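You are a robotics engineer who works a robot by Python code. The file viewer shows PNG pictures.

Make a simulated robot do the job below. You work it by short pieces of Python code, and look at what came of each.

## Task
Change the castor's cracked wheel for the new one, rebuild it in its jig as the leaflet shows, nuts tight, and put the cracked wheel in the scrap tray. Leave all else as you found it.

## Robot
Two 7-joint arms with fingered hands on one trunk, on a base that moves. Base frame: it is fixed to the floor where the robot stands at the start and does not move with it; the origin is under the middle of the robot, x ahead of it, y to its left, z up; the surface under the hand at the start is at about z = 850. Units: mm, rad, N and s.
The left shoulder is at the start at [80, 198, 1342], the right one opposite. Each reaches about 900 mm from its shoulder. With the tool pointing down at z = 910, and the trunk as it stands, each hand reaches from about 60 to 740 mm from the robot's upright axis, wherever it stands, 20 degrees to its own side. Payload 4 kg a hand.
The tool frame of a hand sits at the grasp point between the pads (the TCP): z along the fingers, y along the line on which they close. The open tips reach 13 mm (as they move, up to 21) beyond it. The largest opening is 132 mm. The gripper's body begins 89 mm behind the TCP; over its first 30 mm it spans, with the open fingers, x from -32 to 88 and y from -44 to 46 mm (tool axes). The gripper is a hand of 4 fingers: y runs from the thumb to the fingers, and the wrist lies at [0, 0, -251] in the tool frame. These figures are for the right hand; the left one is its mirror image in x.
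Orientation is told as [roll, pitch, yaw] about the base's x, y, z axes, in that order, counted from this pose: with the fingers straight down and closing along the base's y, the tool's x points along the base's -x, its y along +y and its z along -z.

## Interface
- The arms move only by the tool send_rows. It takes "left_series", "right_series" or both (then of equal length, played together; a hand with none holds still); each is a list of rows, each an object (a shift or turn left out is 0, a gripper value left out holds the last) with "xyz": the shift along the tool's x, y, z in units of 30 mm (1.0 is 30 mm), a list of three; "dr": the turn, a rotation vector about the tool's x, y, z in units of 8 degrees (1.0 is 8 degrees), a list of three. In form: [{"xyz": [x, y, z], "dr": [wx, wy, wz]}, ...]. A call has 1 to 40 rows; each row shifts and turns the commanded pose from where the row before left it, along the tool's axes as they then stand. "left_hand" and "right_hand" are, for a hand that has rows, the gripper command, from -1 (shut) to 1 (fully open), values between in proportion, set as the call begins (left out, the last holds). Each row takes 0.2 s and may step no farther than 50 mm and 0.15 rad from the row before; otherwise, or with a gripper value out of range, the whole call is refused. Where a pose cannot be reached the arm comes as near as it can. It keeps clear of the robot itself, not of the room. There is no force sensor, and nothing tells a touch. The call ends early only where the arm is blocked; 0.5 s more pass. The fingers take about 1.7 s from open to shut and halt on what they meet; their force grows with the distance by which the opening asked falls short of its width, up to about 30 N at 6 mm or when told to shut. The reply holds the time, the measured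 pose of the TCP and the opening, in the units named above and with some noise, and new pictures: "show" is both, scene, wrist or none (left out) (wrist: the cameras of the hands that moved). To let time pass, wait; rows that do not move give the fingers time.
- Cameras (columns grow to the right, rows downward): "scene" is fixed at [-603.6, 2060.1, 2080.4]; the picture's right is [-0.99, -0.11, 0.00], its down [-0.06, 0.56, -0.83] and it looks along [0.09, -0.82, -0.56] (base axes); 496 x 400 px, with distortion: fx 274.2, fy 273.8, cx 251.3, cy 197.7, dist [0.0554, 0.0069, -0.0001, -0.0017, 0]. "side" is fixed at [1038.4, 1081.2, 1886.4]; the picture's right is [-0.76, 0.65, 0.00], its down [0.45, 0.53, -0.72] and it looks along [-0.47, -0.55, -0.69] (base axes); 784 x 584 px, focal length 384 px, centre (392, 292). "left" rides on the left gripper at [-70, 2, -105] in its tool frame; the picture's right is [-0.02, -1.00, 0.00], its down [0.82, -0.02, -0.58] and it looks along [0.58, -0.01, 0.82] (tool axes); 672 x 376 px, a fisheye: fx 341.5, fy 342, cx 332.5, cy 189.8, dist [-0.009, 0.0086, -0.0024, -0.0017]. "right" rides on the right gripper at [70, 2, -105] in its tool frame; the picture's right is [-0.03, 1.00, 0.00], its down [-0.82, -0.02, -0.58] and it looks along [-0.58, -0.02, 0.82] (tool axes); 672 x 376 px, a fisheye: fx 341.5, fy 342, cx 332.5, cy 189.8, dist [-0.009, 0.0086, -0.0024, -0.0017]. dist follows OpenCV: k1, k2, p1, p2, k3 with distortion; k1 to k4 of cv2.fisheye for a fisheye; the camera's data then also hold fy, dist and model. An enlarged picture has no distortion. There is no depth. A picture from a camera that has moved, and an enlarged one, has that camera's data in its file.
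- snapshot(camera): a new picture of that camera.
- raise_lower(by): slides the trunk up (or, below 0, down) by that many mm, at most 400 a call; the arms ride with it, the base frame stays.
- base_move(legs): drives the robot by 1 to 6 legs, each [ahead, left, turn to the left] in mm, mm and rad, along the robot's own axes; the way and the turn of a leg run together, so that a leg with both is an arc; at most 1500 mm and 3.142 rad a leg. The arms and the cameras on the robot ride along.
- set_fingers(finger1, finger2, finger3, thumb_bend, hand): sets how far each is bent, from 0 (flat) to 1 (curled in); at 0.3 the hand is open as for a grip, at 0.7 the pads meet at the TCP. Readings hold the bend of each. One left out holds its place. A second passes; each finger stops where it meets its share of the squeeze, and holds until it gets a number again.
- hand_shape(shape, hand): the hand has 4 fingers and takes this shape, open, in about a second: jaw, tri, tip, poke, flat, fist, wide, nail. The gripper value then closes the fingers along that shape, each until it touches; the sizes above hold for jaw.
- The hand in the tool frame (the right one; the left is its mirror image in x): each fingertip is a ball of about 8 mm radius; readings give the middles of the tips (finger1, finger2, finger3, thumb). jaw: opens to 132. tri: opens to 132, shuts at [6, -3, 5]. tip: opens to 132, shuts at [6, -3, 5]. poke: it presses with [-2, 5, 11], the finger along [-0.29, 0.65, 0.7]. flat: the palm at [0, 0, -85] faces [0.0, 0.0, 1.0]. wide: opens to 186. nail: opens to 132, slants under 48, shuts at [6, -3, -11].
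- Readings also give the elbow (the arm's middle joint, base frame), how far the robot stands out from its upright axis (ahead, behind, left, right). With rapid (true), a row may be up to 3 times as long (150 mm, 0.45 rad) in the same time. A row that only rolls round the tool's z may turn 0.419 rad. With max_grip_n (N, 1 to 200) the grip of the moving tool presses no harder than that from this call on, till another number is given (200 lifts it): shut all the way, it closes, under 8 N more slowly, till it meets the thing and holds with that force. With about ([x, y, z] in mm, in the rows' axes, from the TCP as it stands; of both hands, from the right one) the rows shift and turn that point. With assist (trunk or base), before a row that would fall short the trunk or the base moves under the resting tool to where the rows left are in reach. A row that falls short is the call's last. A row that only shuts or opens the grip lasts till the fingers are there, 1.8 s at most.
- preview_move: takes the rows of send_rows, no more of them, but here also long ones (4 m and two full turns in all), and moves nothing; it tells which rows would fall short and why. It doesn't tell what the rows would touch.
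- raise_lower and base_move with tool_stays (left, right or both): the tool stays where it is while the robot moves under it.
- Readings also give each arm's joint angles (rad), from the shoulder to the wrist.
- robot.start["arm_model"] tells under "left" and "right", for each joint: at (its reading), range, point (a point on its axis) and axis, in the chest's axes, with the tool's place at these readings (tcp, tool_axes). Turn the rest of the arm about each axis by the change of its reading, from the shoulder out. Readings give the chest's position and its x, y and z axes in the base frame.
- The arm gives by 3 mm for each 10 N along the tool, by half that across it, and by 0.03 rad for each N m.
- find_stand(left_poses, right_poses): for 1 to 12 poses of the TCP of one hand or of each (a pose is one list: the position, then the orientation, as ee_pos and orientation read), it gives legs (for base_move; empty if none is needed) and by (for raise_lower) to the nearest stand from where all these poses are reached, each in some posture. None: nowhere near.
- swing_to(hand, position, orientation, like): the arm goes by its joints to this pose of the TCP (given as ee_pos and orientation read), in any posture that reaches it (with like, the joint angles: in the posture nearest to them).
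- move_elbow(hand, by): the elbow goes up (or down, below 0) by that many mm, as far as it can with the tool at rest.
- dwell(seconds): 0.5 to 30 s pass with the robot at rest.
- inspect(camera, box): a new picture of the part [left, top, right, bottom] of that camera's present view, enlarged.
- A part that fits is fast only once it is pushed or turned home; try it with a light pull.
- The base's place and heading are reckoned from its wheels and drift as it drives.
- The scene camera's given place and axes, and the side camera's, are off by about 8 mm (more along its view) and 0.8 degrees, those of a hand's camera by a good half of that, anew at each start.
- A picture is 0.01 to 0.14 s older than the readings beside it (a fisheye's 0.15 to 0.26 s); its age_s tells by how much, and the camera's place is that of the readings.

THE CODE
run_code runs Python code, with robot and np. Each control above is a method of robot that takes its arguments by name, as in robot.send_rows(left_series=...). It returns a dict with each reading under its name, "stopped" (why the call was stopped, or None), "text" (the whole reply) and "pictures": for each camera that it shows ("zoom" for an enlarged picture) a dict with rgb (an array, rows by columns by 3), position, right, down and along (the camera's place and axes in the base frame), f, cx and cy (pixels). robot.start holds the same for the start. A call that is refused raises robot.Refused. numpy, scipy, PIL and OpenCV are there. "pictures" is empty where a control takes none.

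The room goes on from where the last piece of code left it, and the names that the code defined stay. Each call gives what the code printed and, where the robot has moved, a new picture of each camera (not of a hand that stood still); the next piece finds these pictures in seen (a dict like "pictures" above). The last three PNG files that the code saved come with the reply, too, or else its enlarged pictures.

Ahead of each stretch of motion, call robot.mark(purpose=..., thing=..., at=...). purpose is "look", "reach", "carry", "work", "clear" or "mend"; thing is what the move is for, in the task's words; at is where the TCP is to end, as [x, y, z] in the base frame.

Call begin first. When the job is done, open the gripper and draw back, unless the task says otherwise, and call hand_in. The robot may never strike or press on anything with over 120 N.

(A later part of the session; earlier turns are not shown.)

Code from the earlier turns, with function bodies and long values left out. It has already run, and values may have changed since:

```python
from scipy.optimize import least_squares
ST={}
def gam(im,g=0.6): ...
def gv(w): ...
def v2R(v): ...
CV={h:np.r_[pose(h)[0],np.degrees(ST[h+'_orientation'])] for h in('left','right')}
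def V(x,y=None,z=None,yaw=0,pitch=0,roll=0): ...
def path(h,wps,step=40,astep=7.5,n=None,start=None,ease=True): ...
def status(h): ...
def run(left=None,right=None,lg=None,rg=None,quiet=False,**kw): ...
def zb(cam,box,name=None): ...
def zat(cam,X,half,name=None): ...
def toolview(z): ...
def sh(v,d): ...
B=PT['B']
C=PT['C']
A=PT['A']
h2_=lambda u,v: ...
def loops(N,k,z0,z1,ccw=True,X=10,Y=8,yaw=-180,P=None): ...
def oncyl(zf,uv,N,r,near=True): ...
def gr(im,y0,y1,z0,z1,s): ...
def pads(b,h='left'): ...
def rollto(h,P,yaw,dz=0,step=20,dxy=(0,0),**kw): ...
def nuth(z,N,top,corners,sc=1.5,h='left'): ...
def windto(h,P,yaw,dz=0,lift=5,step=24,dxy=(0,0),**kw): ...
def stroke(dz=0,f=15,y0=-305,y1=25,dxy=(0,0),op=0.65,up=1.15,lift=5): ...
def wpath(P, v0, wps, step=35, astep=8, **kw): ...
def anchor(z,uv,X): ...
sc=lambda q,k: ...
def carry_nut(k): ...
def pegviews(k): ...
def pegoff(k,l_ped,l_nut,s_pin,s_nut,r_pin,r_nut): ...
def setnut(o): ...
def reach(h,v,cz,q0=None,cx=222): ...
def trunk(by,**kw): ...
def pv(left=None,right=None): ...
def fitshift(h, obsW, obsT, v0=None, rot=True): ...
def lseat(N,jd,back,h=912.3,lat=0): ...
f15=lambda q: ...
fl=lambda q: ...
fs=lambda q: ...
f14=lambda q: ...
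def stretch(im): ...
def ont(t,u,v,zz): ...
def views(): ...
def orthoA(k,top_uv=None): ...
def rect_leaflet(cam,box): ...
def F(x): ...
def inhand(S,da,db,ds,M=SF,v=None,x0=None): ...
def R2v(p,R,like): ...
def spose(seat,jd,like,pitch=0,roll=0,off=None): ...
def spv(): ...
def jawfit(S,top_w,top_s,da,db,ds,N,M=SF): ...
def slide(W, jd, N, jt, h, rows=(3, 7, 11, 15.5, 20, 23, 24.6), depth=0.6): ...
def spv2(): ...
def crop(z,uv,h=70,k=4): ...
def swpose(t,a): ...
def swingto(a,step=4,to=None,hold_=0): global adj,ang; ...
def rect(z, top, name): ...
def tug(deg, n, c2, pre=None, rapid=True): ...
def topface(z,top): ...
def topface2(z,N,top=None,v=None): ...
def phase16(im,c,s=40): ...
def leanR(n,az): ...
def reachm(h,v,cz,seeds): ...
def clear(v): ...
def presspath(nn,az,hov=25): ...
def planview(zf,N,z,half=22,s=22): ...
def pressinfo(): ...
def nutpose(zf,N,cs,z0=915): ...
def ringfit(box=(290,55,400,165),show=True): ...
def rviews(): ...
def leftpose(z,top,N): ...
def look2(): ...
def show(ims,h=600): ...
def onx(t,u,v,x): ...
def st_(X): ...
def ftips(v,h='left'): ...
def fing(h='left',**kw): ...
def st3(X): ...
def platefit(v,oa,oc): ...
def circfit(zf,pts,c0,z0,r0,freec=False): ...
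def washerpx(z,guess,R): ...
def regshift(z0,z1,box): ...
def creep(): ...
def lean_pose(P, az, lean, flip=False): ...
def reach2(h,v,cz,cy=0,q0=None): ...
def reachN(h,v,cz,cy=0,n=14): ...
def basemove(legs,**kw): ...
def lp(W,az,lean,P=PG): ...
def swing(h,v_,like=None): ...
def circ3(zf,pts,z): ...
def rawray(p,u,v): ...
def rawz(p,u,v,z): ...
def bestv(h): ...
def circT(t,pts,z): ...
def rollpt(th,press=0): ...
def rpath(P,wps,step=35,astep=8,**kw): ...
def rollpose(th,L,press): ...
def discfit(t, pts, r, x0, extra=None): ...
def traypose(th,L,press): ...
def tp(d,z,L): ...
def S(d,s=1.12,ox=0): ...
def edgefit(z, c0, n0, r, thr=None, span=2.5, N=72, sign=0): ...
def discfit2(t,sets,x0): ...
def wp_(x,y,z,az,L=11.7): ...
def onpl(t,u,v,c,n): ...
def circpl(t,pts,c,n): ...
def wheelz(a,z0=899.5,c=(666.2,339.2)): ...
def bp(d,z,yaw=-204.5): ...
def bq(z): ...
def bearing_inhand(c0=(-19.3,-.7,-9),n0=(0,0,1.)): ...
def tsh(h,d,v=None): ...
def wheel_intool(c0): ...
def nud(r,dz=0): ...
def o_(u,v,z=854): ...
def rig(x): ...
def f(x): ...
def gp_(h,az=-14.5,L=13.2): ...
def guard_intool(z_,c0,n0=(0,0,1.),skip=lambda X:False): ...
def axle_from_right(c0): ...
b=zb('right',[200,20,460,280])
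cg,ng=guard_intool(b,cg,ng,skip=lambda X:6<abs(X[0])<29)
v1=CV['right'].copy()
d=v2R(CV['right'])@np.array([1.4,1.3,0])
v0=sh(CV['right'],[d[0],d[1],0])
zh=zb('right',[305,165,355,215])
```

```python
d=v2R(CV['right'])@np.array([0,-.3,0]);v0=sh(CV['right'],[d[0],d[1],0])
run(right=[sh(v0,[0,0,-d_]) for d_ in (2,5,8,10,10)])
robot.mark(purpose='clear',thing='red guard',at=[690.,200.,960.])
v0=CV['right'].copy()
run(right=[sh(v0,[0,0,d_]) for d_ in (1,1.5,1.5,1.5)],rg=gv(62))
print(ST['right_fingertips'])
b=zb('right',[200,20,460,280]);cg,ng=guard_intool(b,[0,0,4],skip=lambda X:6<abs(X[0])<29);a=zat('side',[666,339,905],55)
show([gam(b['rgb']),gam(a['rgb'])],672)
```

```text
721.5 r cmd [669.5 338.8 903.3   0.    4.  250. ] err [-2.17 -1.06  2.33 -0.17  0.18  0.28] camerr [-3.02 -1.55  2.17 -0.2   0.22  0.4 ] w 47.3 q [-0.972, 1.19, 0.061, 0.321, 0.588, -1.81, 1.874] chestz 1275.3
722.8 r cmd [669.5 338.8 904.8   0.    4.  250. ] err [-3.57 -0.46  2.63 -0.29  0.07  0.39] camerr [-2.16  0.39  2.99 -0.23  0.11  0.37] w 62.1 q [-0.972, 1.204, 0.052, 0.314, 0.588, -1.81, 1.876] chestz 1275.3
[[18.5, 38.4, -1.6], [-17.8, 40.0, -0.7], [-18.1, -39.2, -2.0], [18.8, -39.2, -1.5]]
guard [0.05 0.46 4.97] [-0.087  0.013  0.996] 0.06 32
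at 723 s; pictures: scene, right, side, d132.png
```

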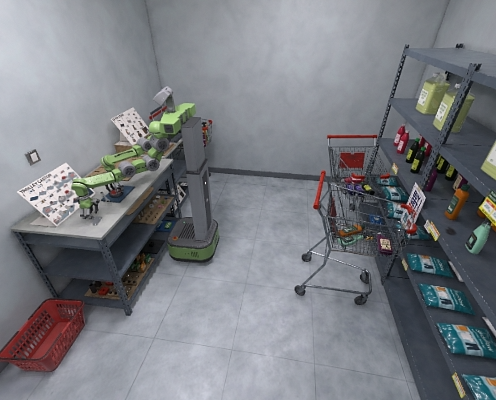

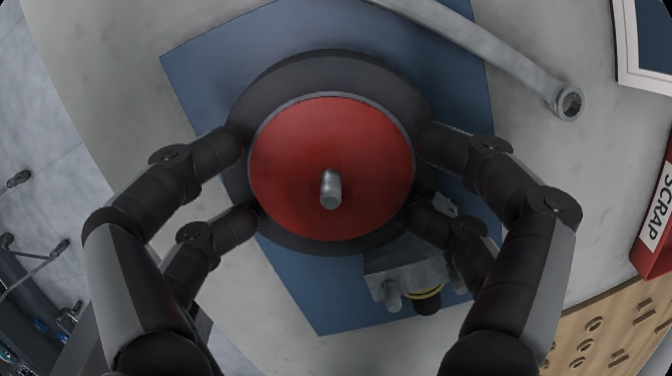

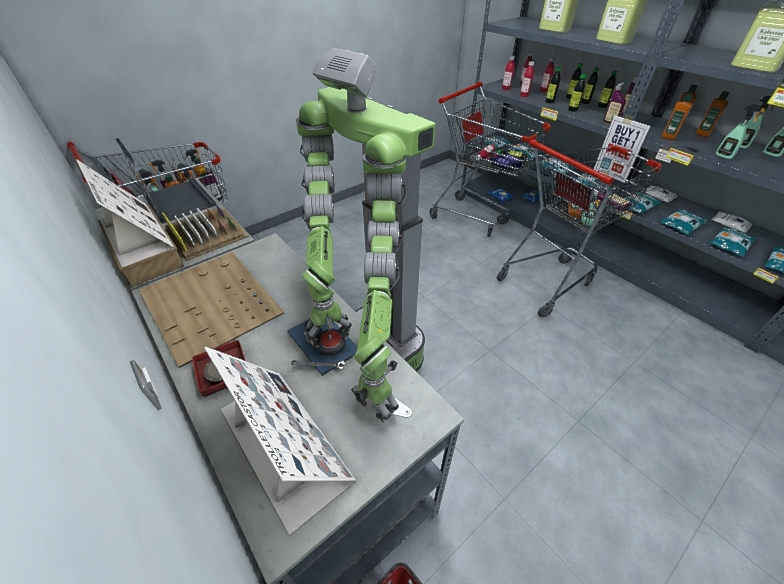

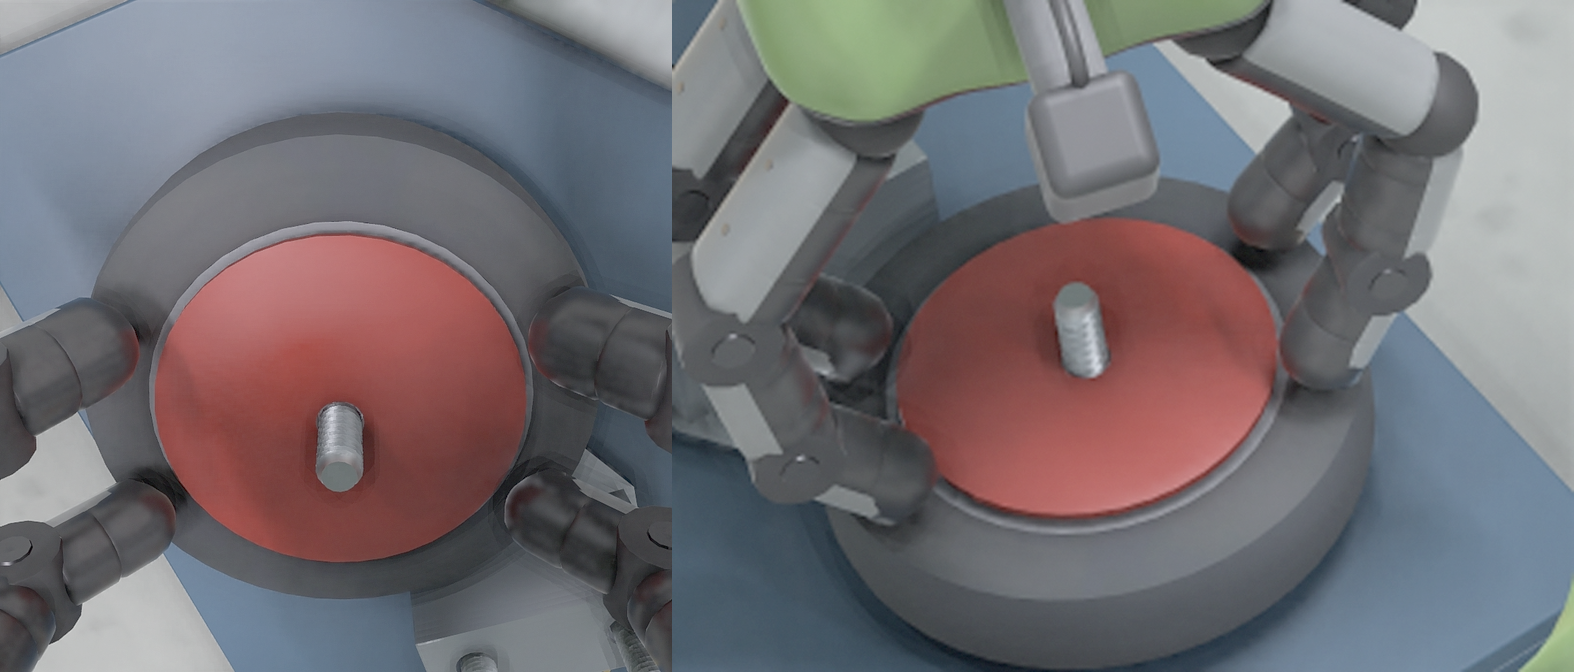

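```python
zc_=zb('left',[295,85,385,175]);za_=zb('left',[480,5,560,85]);zb_=zb('left',[300,0,380,75])
show([stretch(zc_['rgb']),stretch(zb_['rgb']),stretch(za_['rgb'])],600)
print(status('left'),ST['left_fingertips'])
```

```text
l cmd [ 698.6  612.2  867.1    0.     0.  -173. ] err [ 1.15  0.09 -0.   -0.17 -0.11  0.37] camerr [ 2.71  0.83 -0.   -0.12 -0.09  0.43] w 37.9 q [0.815, 0.609, 0.775, 0.243, 0.651, -1.984, -1.6] chestz 1275.3 [[-18.0, 27.6, -11.8], [17.6, 28.6, -11.3], [17.9, -28.4, -10.4], [-19.2, -26.9, -9.7]]
at 723 s; pictures: d133.png
```

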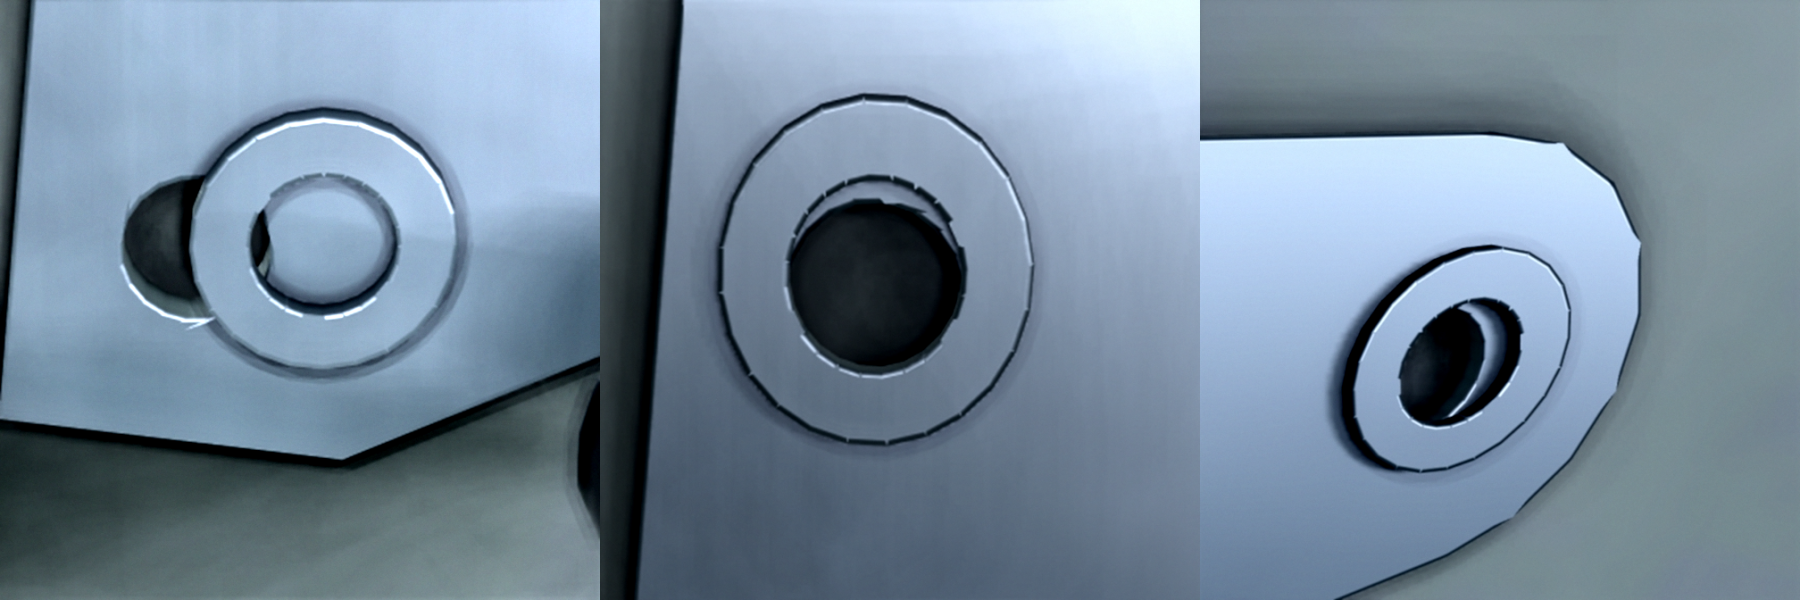

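```python
def Q(pts,ox=0,s=1.12): return [((u-ox)*s,v*s) for u,v in pts]
tc,tb,ta=toolview(zc_),toolview(zb_),toolview(za_)
for zp in (12,13,14):
    zw=zp-1.6
    wc=circT(tc,Q([(191,243),(456,243),(325,119),(325,367)]),zw);hc=circT(tc,Q([(123,248),(145,195),(190,176),(145,303),(195,322),(271,245)]),zp)
    wb=circT(tb,Q([(720,270),(1033,268),(877,96),(877,443)],600),zw);hb=circT(tb,Q([(803,240),(835,208),(877,199),(925,212),(953,250)],600),zp)
    wa=circT(ta,Q([(1352,395),(1380,305),(1440,258),(1503,248),(1550,265),(1570,315),(1560,368),(1510,433),(1445,468),(1395,467)],1200),zw);ha=circT(ta,Q([(1455,307),(1478,318),(1485,350),(1476,388),(1450,417)],1200),zp)
    print(zp,'C',wc,hc,'\n  B',wb,hb,'\n  A',wa,ha,'AC',np.linalg.norm(ha[0]-hc[0]).round(2),np.linalg.norm((A-C)[:2]).round(2),'BC',np.linalg.norm(hb[0]-hc[0]).round(2),np.linalg.norm((B-C)[:2]).round(2))
```

```text
12 C (array([-20.3 ,  -7.79]), np.float64(7.68)) (array([-19.16,  -0.41]), np.float64(4.51)) 
  B (array([-53.63,  -4.08]), np.float64(7.7)) (array([-52.52,  -4.08]), np.float64(4.37)) 
  A (array([-54.98, -73.02]), np.float64(7.79)) (array([-53.93, -71.6 ]), np.float64(4.59)) AC 79.23 81.03 BC 33.56 33.88
13 C (array([-19.86,  -7.84]), np.float64(7.74)) (array([-18.71,  -0.39]), np.float64(4.54)) 
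  B (array([-53.47,  -4.1 ]), np.float64(7.77)) (array([-52.36,  -4.1 ]), np.float64(4.41)) 
  A (array([-54.83, -73.62]), np.float64(7.86)) (array([-53.78, -72.18]), np.float64(4.63)) AC 79.9 81.03 BC 33.85 33.88
14 C (array([-19.42,  -7.88]), np.float64(7.81)) (array([-18.27,  -0.38]), np.float64(4.58)) 
  B (array([-53.31,  -4.11]), np.float64(7.84)) (array([-52.2 ,  -4.11]), np.float64(4.44)) 
  A (array([-54.69, -74.22]), np.float64(7.92)) (array([-53.63, -72.76]), np.float64(4.67)) AC 80.56 81.03 BC 34.13 33.88
at 723 s; pictures: none, as the robot has not moved
```

```python
v0=CV['right'].copy()
pr=path('right',[sh(v0,[0,-1,32]),V(680,200,975,245,6),V(650,-230,1000,215,5)],step=44)
v1=CV['left'].copy();u_=np.array([1.15,7.45,0])/7.54
def wpush(d,dz=15.0): return tsh('left',np.array([-1.7,0,dz])+u_*d,v1)
pl=[v1]*(len(pr)-9)+[wpush(-1,4),wpush(-.5,10),wpush(0,14),wpush(1),wpush(4),wpush(6.5),wpush(8.5),wpush(8.5),wpush(8.5)]
if pv(left=pl,right=pr):
    robot.mark(purpose='mend',thing='washer',at=[float(x) for x in wpush(13)[:3]])
    run(left=pl,right=pr)
    zc_=zb('left',[295,100,395,200]);a=zat('side',[670,630,856],55);c=zat('side',[680,310,900],70)
    show([stretch(zc_['rgb']),gam(a['rgb'],1.2),gam(c['rgb'])],550)
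```

```text
right hand would fall short: row 10, 11, 12, 13, 14 (row 10: joint 3, 6 at its end (1 is at the shoulder); short by 9.0 mm and 0.017 rad; the last pose is in reach with the trunk moved by 50.0 mm; with assist the robot looks for a place from which the rows are in reach)
at 723 s; pictures: scene, side
```

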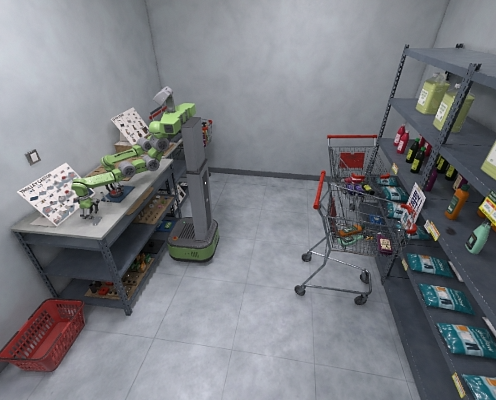

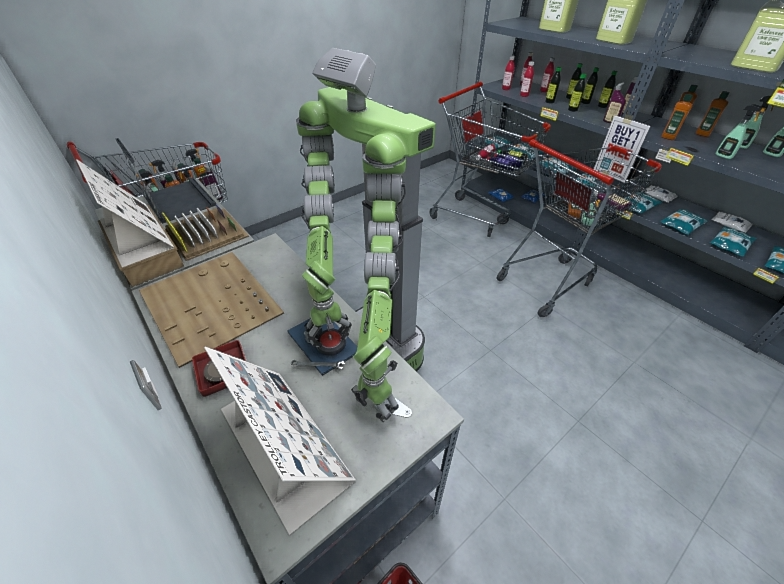

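```python
pr=path('right',[sh(v0,[0,-1,32]),V(695,200,965,248,6),V(770,-290,965,235,4)],step=45)
pl=[v1]*(len(pr)-4)+[wpush(-1,4),wpush(-.5,9),wpush(0,12),wpush(0,13.5),wpush(1),wpush(4),wpush(6.5),wpush(8.5),wpush(8.5),wpush(8.5)]
if pv(left=pl,right=pr):
    robot.mark(purpose='mend',thing='washer',at=[float(x) for x in wpush(13)[:3]])
    run(left=pl,right=pr)
    zc_=zb('left',[295,100,395,200]);a=zat('side',[670,630,856],55);c=zat('side',[680,310,900],70)
    show([stretch(zc_['rgb']),gam(a['rgb'],1.2),gam(c['rgb'])],500)
```

```text
every row is in reach
728.4 l cmd [ 699.2  603.8  852.1    0.     0.  -173. ] err [ 0.03 -1.23  2.2  -0.17  0.    0.37] camerr [ 1.49 -0.48  2.3  -0.14 -0.09  0.42] w 37.9 q [0.808, 0.576, 0.698, 0.353, 0.653, -1.984, -1.592] chestz 1281.9
728.4 r cmd [ 770. -290.  965.    0.    4.  235.] err [ 2.   -3.    0.4  -0.34  0.18  0.15] camerr [ 1.75 -2.65 -2.91 -0.41  0.19  0.18] w 61.3 q [0.222, 0.035, 1.389, 0.56, 1.112, -2.566, 1.447] chestz 1281.9
at 728 s; pictures: scene, right, left, side, d134.png
```

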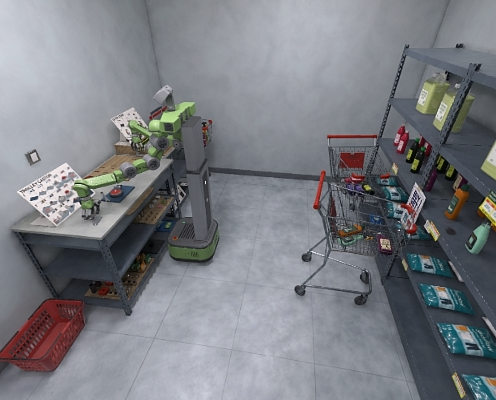

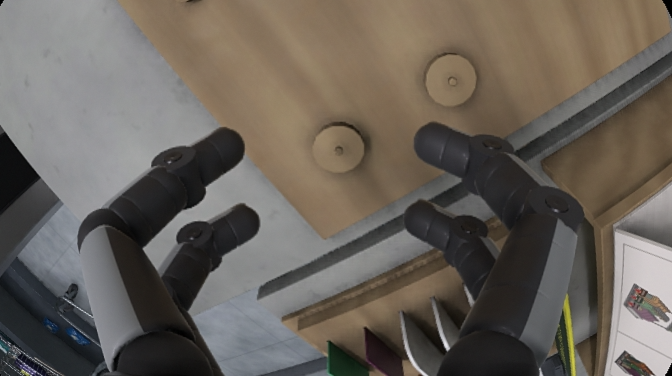

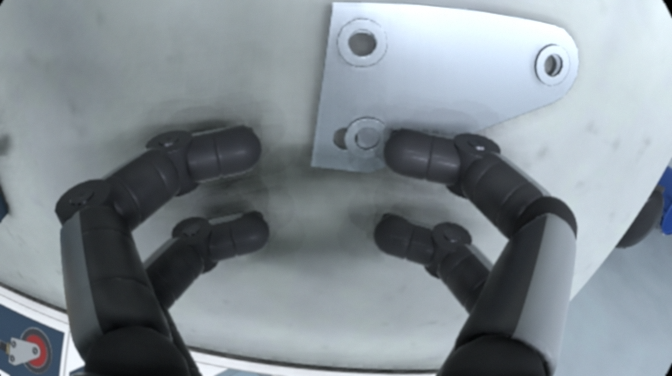

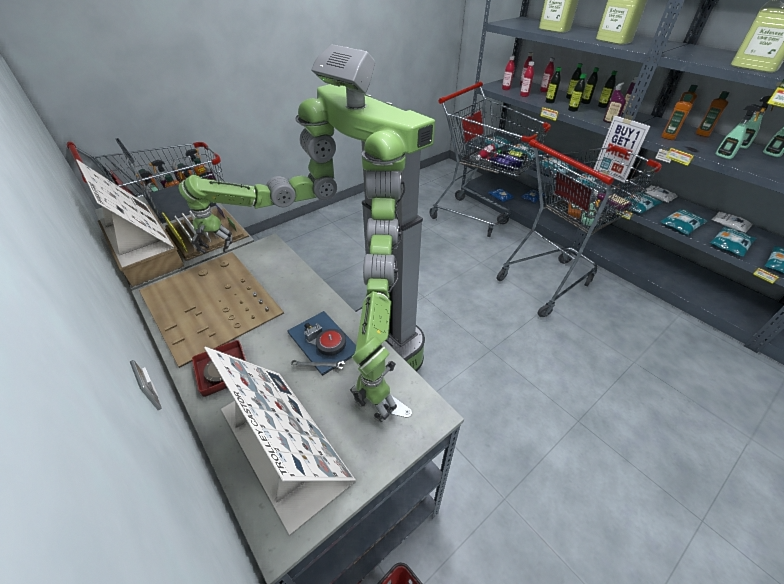

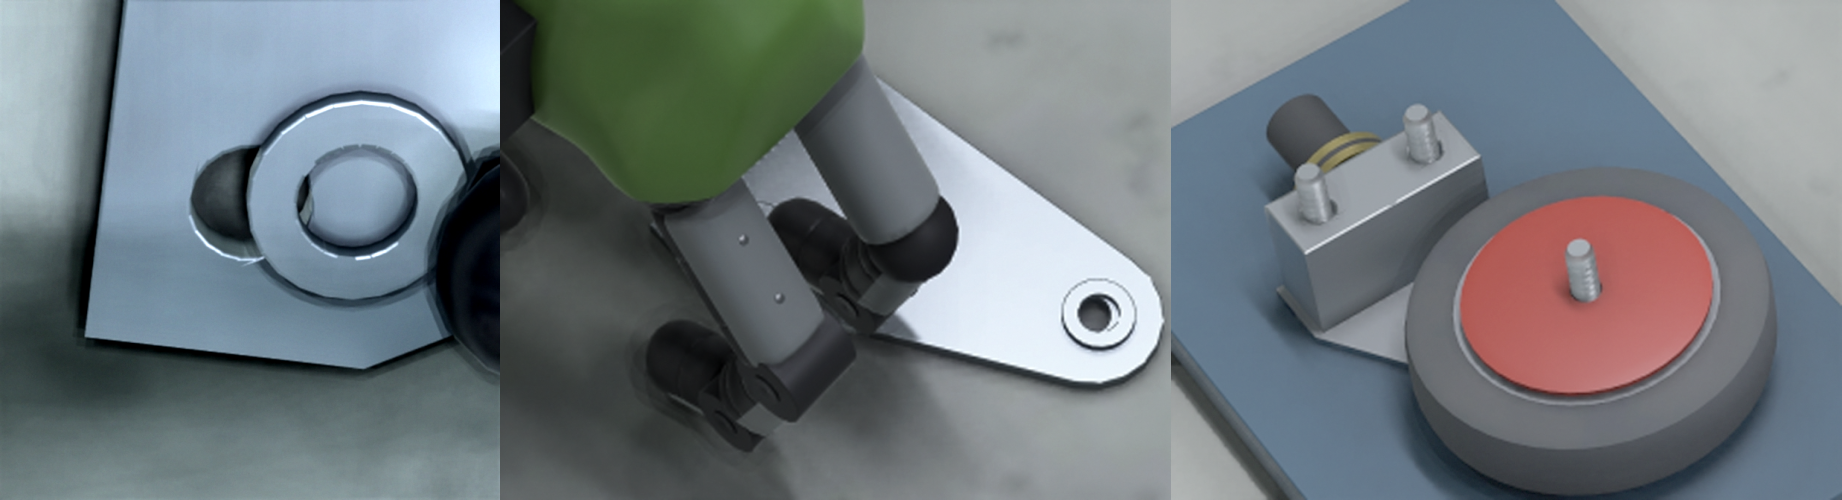

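```python
zb_=zb('left',[320,0,400,80]);za_=zb('left',[515,25,595,105])
show([stretch(zc_['rgb']),stretch(zb_['rgb']),stretch(za_['rgb'])],600)
```

```text
at 728 s; pictures: d135.png
```

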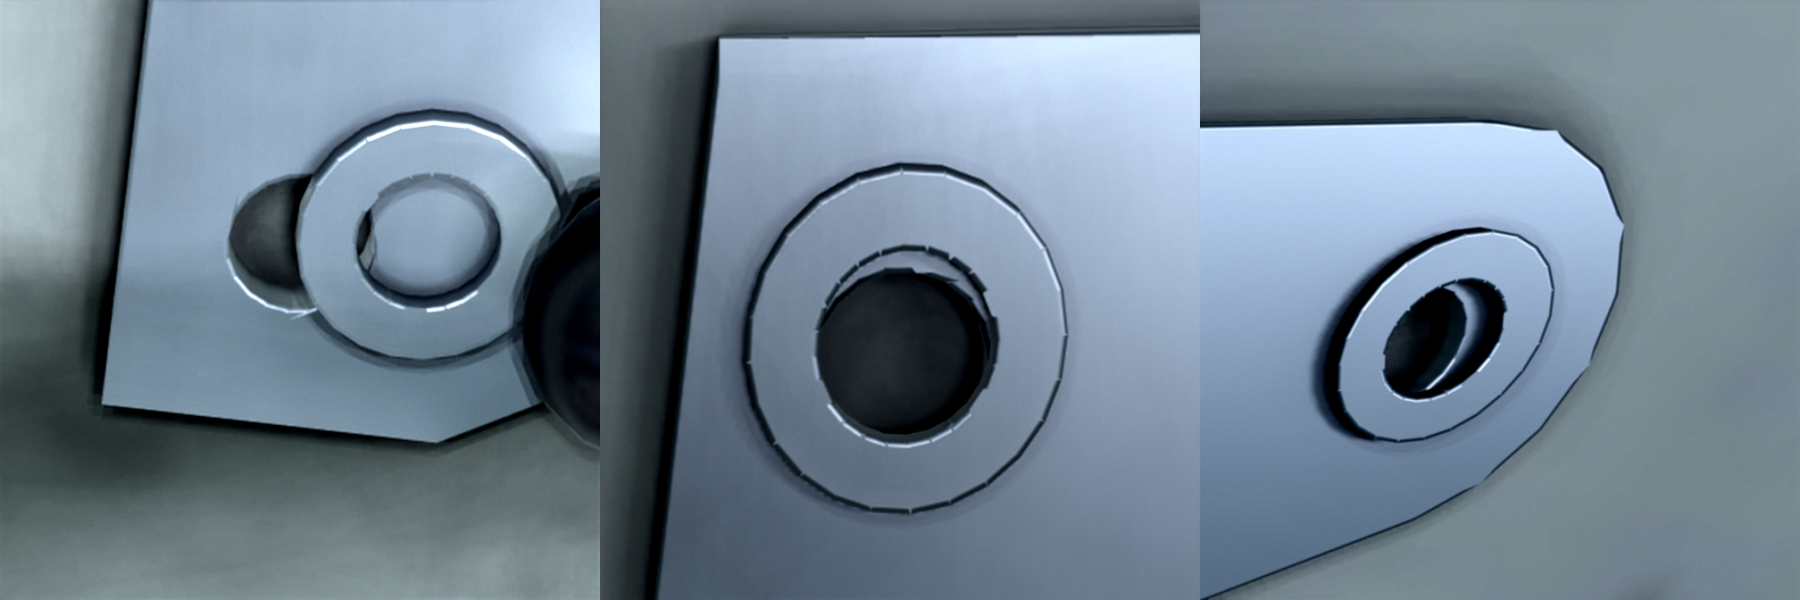

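```python
tc,tb,ta=toolview(zc_),toolview(zb_),toolview(za_)
print('ref AB',np.linalg.norm(np.array([-53.39,-4.1])-[-54.76,-73.92]),'AC',np.linalg.norm(np.array([-19.64,-7.86])-[-54.76,-73.92]))
for zp in (-1,0,1):
    zw=zp-1.6
    wc=circT(tc,Q([(299,237),(340,158),(432,122),(528,160),(345,327),(428,359),(490,348)]),zw);hc=circT(tc,Q([(228,245),(245,200),(295,175),(250,298),(297,313),(376,245)]),zp)
    wb=circT(tb,Q([(750,340),(1066,335),(905,170),(908,511)],600),zw)
    wa=circT(ta,Q([(1338,378),(1358,295),(1420,245),(1490,231),(1535,247),(1553,290),(1543,343),(1495,402),(1430,437),(1378,437)],1200),zw)
    print(zp,'C',wc,hc,'B',wb,'A',wa,'AB',np.linalg.norm(wa[0]-wb[0]).round(2),'AC',np.linalg.norm(wa[0]-wc[0]).round(2))
```

```text
ref AB 69.83343969761192 AC 74.81535938562348
-1 C (array([-19.17, -15.78]), np.float64(7.69)) (array([-18.08,  -8.23]), np.float64(4.51)) B (array([-52.34, -11.92]), np.float64(7.6)) A (array([-53.73, -80.34]), np.float64(7.81)) AB 68.43 AC 73.23
0 C (array([-18.67, -15.9 ]), np.float64(7.76)) (array([-17.57,  -8.28]), np.float64(4.56)) B (array([-52.15, -12.01]), np.float64(7.67)) A (array([-53.55, -81.09]), np.float64(7.89)) AB 69.09 AC 73.93
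1 C (array([-18.16, -16.03]), np.float64(7.84)) (array([-17.06,  -8.34]), np.float64(4.6)) B (array([-51.97, -12.1 ]), np.float64(7.74)) A (array([-53.38, -81.83]), np.float64(7.96)) AB 69.74 AC 74.63
at 728 s; pictures: none, as the robot has not moved
```

```python
run(left=[wpush(4.5),wpush(2.5,16.5),wpush(2.5,18),wpush(4.5,18),wpush(7,18),wpush(9,18),wpush(9,18),wpush(9,18)])
zc_=zb('left',[295,100,395,200]);zb_=zb('left',[320,0,400,80]);za_=zb('left',[515,25,595,105])
show([stretch(zc_['rgb']),stretch(zb_['rgb']),stretch(za_['rgb'])],600)
```

```text
730.1 l cmd [ 699.3  603.3  849.1    0.     0.  -173. ] err [-1.71 -0.05  2.1  -0.17  0.    0.37] camerr [ 1.16  0.54  2.17 -0.15 -0.2   0.38] w 37.9 q [0.808, 0.574, 0.693, 0.354, 0.649, -1.977, -1.597] chestz 1281.9
at 730 s; pictures: scene, side, d136.png
```

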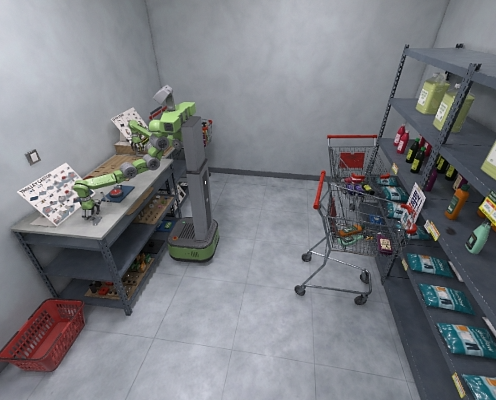

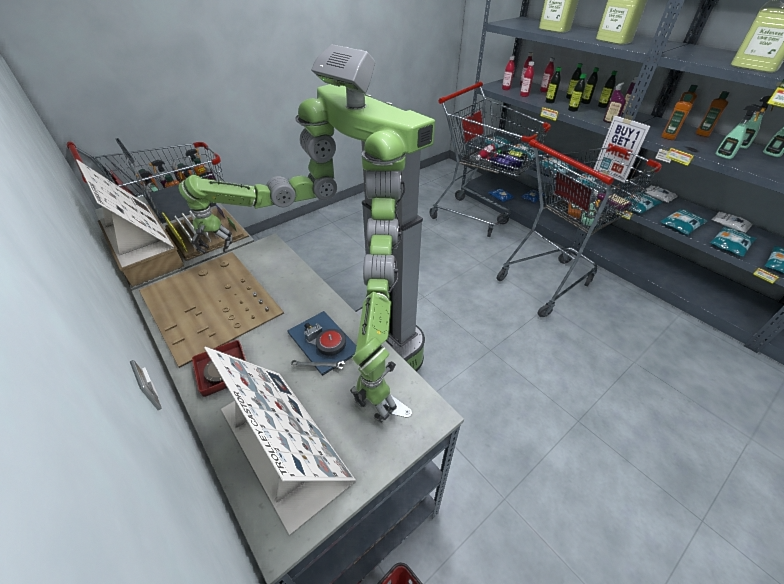

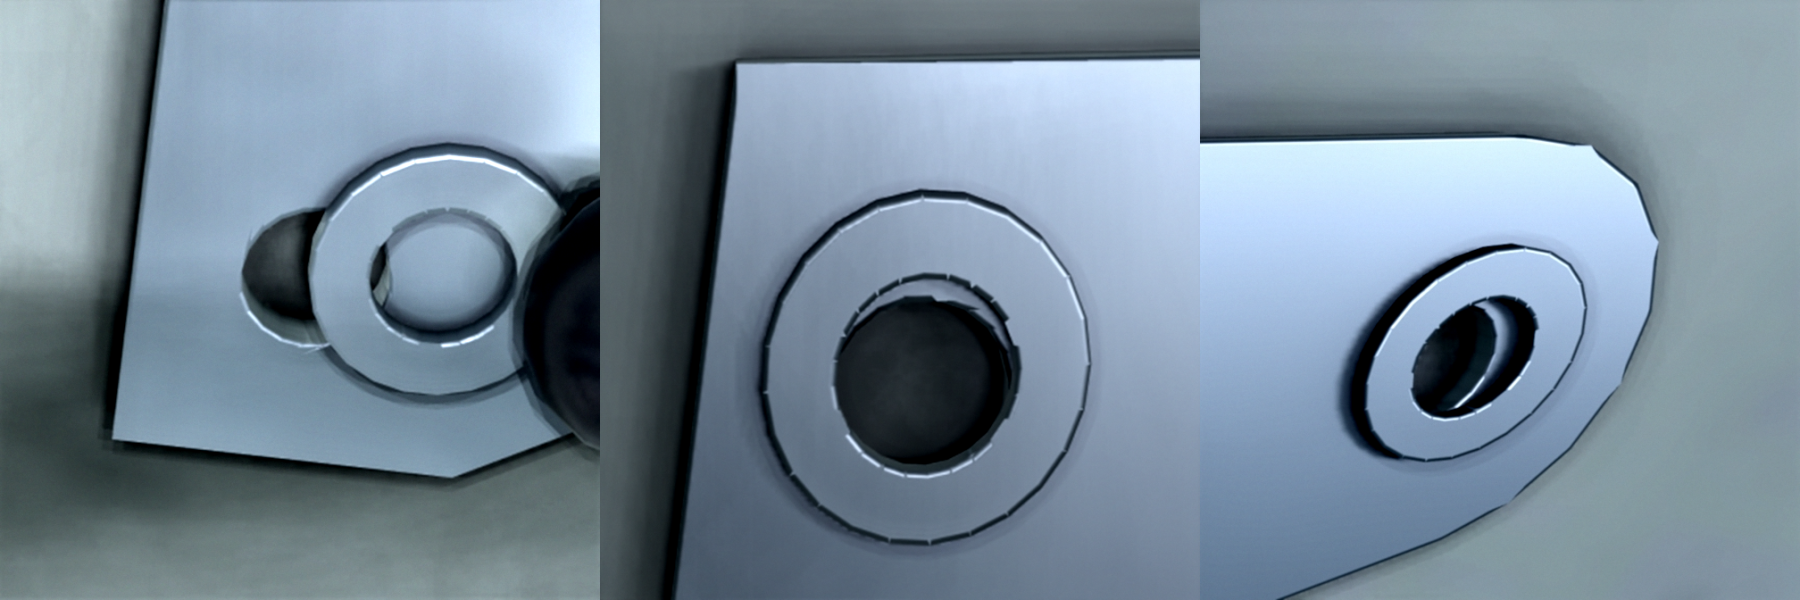

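```python
run(left=[wpush(10.7,18.3),wpush(12.5,18.3),wpush(12.5,18.3),wpush(12.5,18.3)])
zc_=zb('left',[295,100,395,200]);zb_=zb('left',[330,0,410,80]);za_=zb('left',[525,25,605,105])
show([stretch(zc_['rgb']),stretch(zb_['rgb']),stretch(za_['rgb'])],600)
```

```text
731.0 l cmd [ 700.3  600.   848.8    0.     0.  -173. ] err [ 0.44  0.72  1.9  -0.17 -0.11  0.37] camerr [ 2.06  1.01  2.26 -0.14 -0.12  0.37] w 37.7 q [0.803, 0.567, 0.7, 0.354, 0.649, -1.979, -1.59] chestz 1281.9
at 731 s; pictures: scene, left, side, d137.png
```

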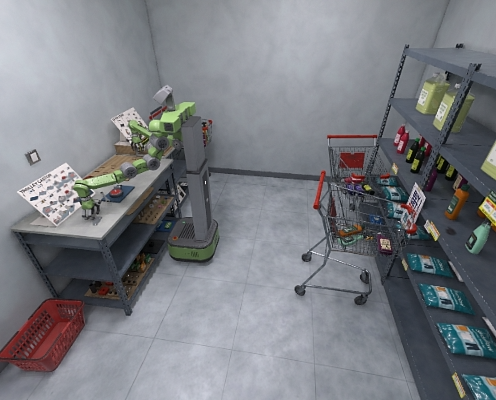

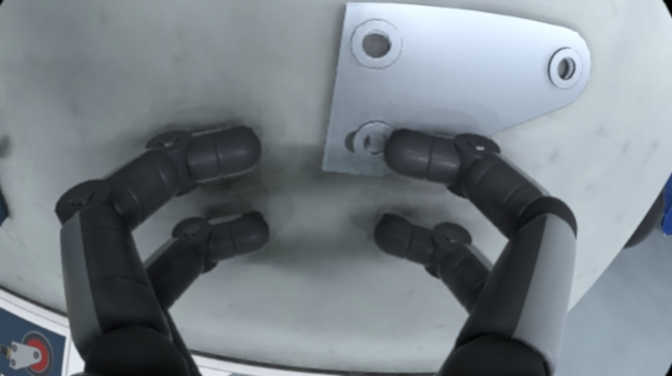

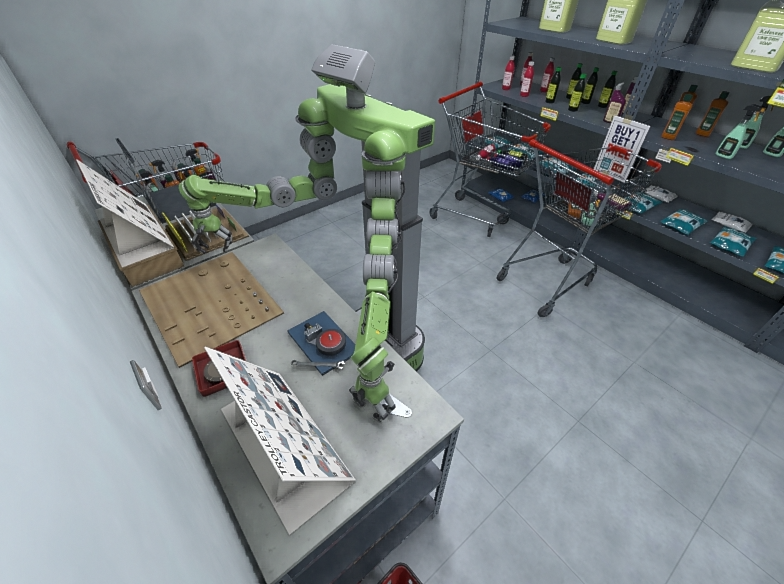

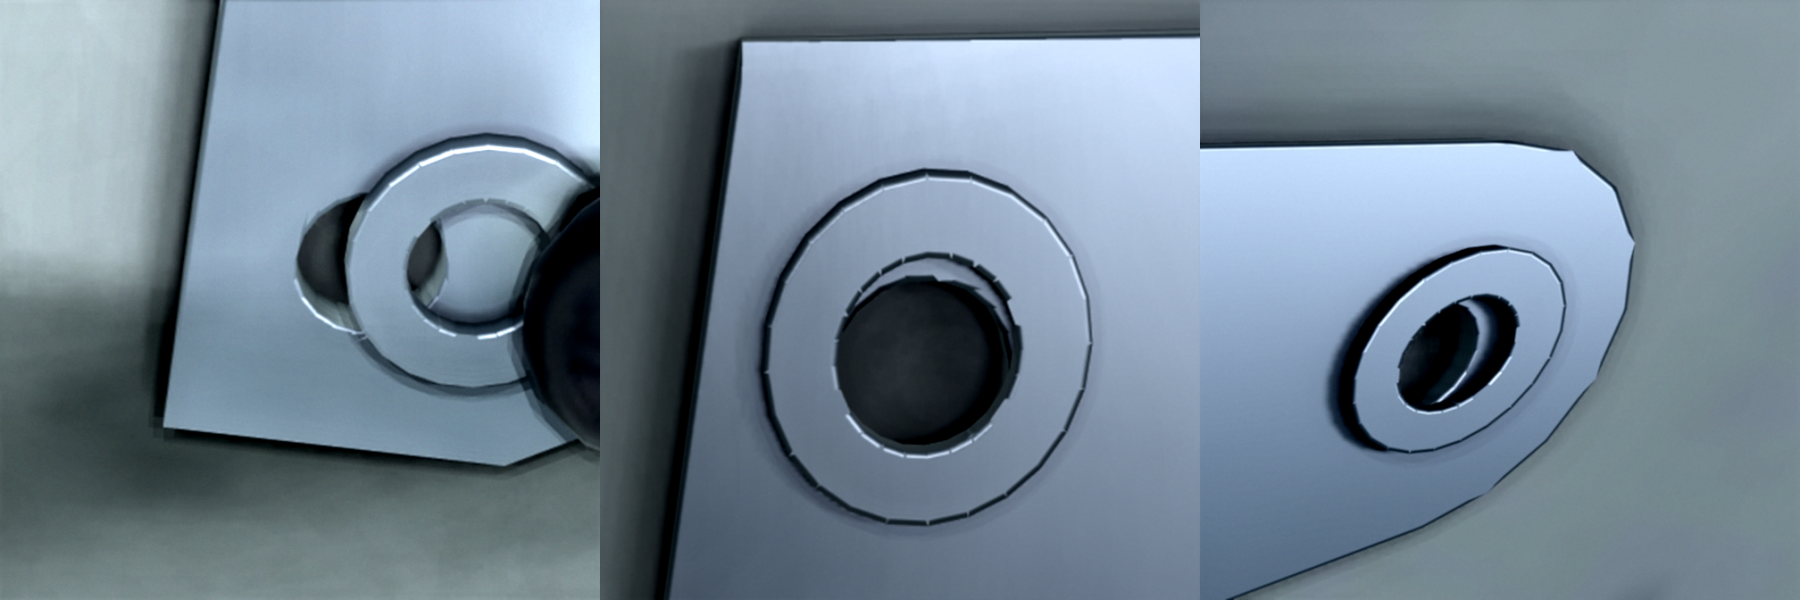

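```python
def washerC():
    z_=zb('left',[315,100,415,200]);return z_
v2=CV['left'].copy()
run(left=[tsh('left',[.5,2,0],v2),tsh('left',[1,4,0],v2),tsh('left',[1,4,0],v2),tsh('left',[1,4,0],v2)])
zc_=washerC()
show([stretch(zc_['rgb'])],672)
```

```text
732.3 l cmd [ 701.7  596.1  848.8    0.     0.  -173. ] err [ 0.26 -0.23  3.4  -0.23 -0.11  0.37] camerr [ 1.5   0.33  1.2  -0.12 -0.17  0.31] w 39.8 q [0.798, 0.552, 0.716, 0.358, 0.653, -1.986, -1.581] chestz 1281.9
at 732 s; pictures: scene, left, side, d138.png
```

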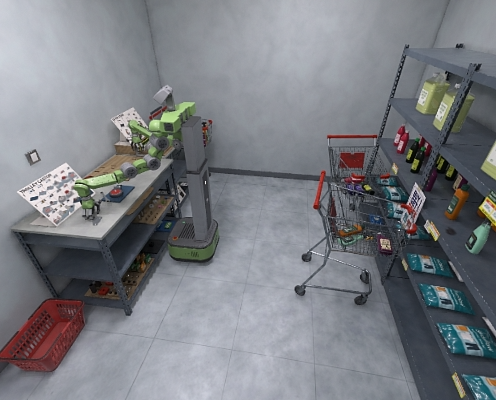

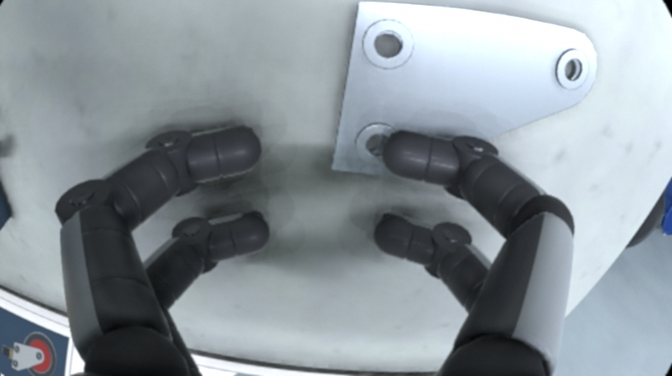

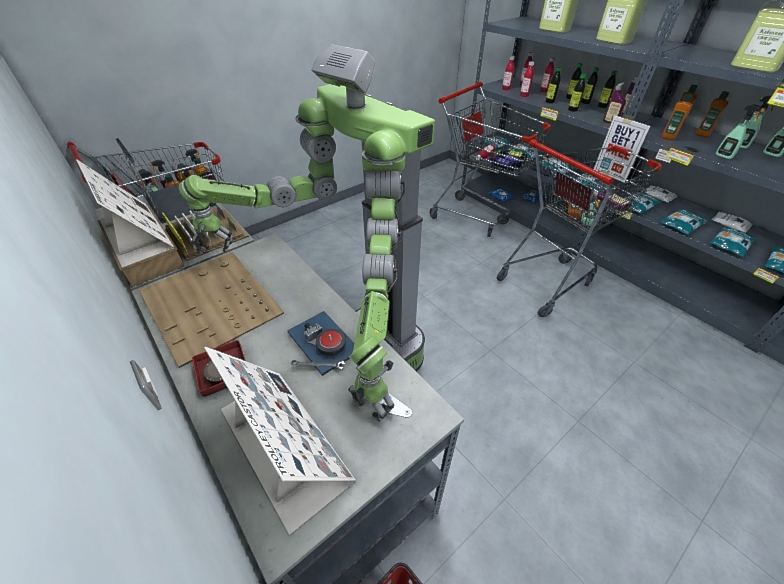

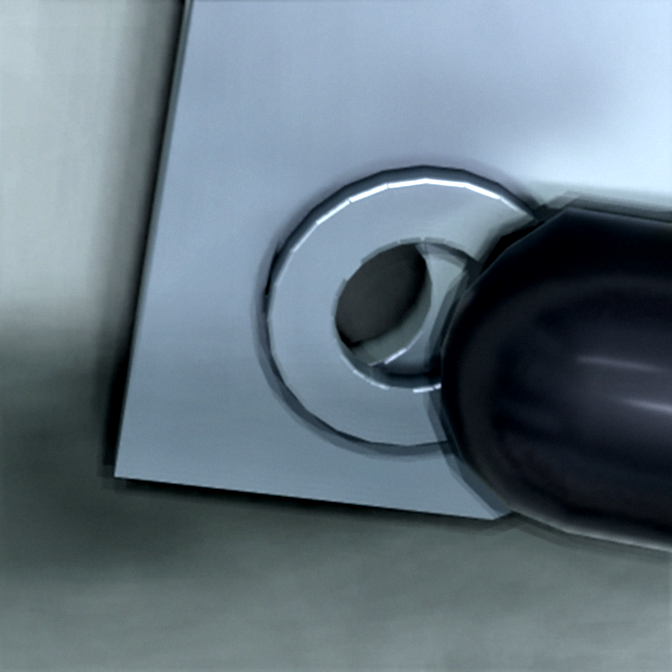

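```python
tc=toolview(zc_)
def circfixed(t,pts,z,r,x0):
    P=np.array([ont(t,*q,z) for q in pts])[:,:2];s=least_squares(lambda x:np.linalg.norm(P-x,axis=1)-r,x0);return s.x.round(2)
wc=circfixed(tc,[(269,310),(290,255),(350,200),(425,181),(490,194),(300,400),(370,444),(440,441)],-3.8,7.78,[-18,-19]);hc=circfixed(tc,[(425,250),(432,285),(422,325),(388,362)],-2.2,4.55,[-18,-15])
p2=ont(tc,115,477,-2.2);print(wc,hc,hc-wc,'corner->hole',hc-p2[:2])
print(ST['left_fingertips'])
```

```text
[-17.53 -19.48] [-17.95 -15.97] [-0.42  3.51] corner->hole [-11.751 -12.076]
[[-18.0, 27.6, -11.8], [17.6, 28.6, -11.3], [17.9, -28.4, -10.4], [-18.2, -28.6, -12.1]]
at 732 s; pictures: none, as the robot has not moved
```

```python
v2=CV['left'].copy()
run(left=[tsh('left',[-.4,1.7,0],v2),tsh('left',[-.8,3.4,0],v2),tsh('left',[-.8,3.4,0],v2),tsh('left',[-.8,3.4,0],v2)])
zc_=washerC()
show([stretch(zc_['rgb'])],672)
```

```text
733.2 l cmd [ 701.4  592.7  848.8    0.     0.  -173. ] err [ 0.24 -0.76  2.8  -0.17  0.    0.37] camerr [ 1.84  0.1   2.62 -0.13 -0.07  0.43] w 40.0 q [0.792, 0.534, 0.733, 0.365, 0.656, -1.993, -1.573] chestz 1281.9
at 733 s; pictures: scene, left, side, d139.png
```

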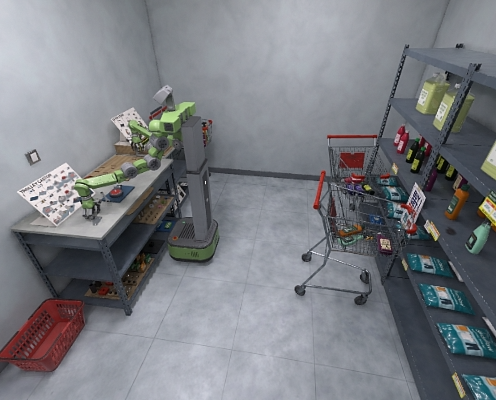

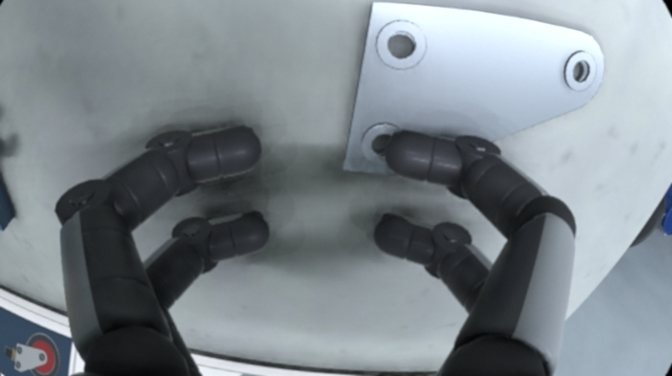

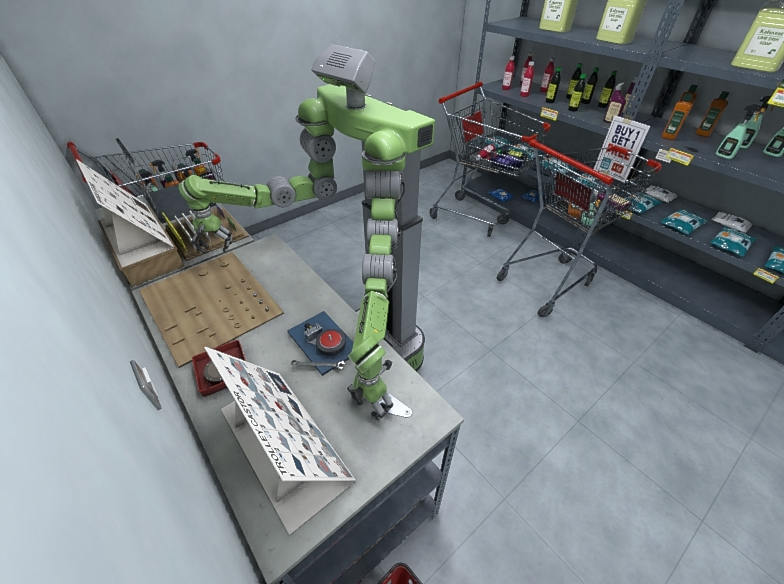

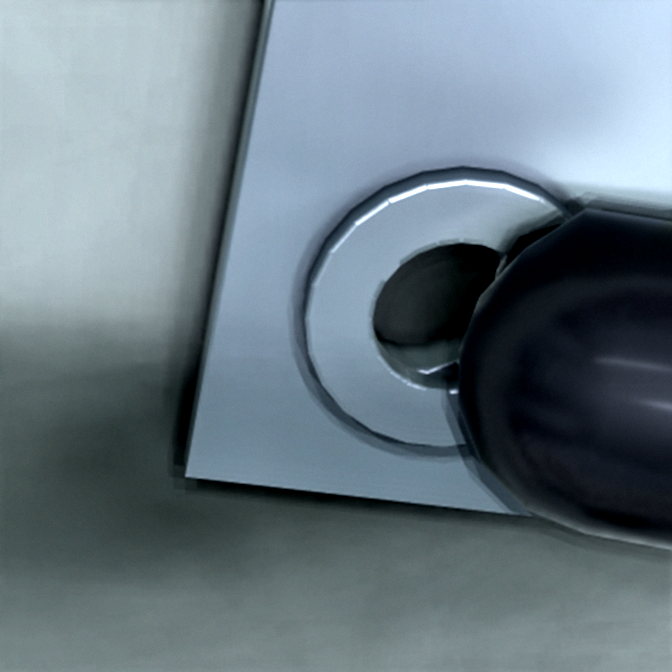

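```python
tc=toolview(zc_)
wc=circfixed(tc,[(308,310),(330,255),(390,200),(465,181),(530,194),(340,400),(410,444),(460,445)],-3.8,7.78,[-18,-19]);p2=ont(tc,187,477,-2.2);hc=p2[:2]+[-11.751,-12.076];print(wc,hc,hc-wc)
print(circfixed(tc,[(422,372),(450,364),(499,275),(503,255)],-2.2,4.55,[-18,-20]))
print(ST['left_fingertips'])
```

```text
[-17.59 -21.56] [-18.074 -20.014] [-0.484  1.546]
[-18.02 -19.77]
[[-18.0, 27.6, -11.8], [17.6, 28.6, -11.3], [17.9, -28.4, -10.4], [-18.2, -28.6, -12.1]]
at 733 s; pictures: none, as the robot has not moved
```

```python
v2=CV['left'].copy()
run(left=[tsh('left',[-.7,2.1,0],v2),tsh('left',[-.7,2.1,0],v2),tsh('left',[-.7,2.1,-3],v2),tsh('left',[-1,1,-8],v2),tsh('left',[-2,-4,-13],v2),tsh('left',[-2,-8,-14],v2),tsh('left',[-2,-8,-14],v2)])
zc_=zb('left',[315,85,405,175]);zb_=zb('left',[335,0,415,80]);za_=zb('left',[505,15,585,95])
show([stretch(zc_['rgb']),stretch(zb_['rgb']),stretch(za_['rgb'])],600)
```

```text
735.2 l cmd [ 698.4  600.4  862.8    0.     0.  -173. ] err [-0.5  -1.36  3.2  -0.06 -0.11  0.25] camerr [ 1.04  0.38  2.69 -0.06 -0.17  0.38] w 40.2 q [0.806, 0.545, 0.759, 0.353, 0.677, -2.03, -1.566] chestz 1281.9
at 735 s; pictures: scene, left, side, d140.png
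```

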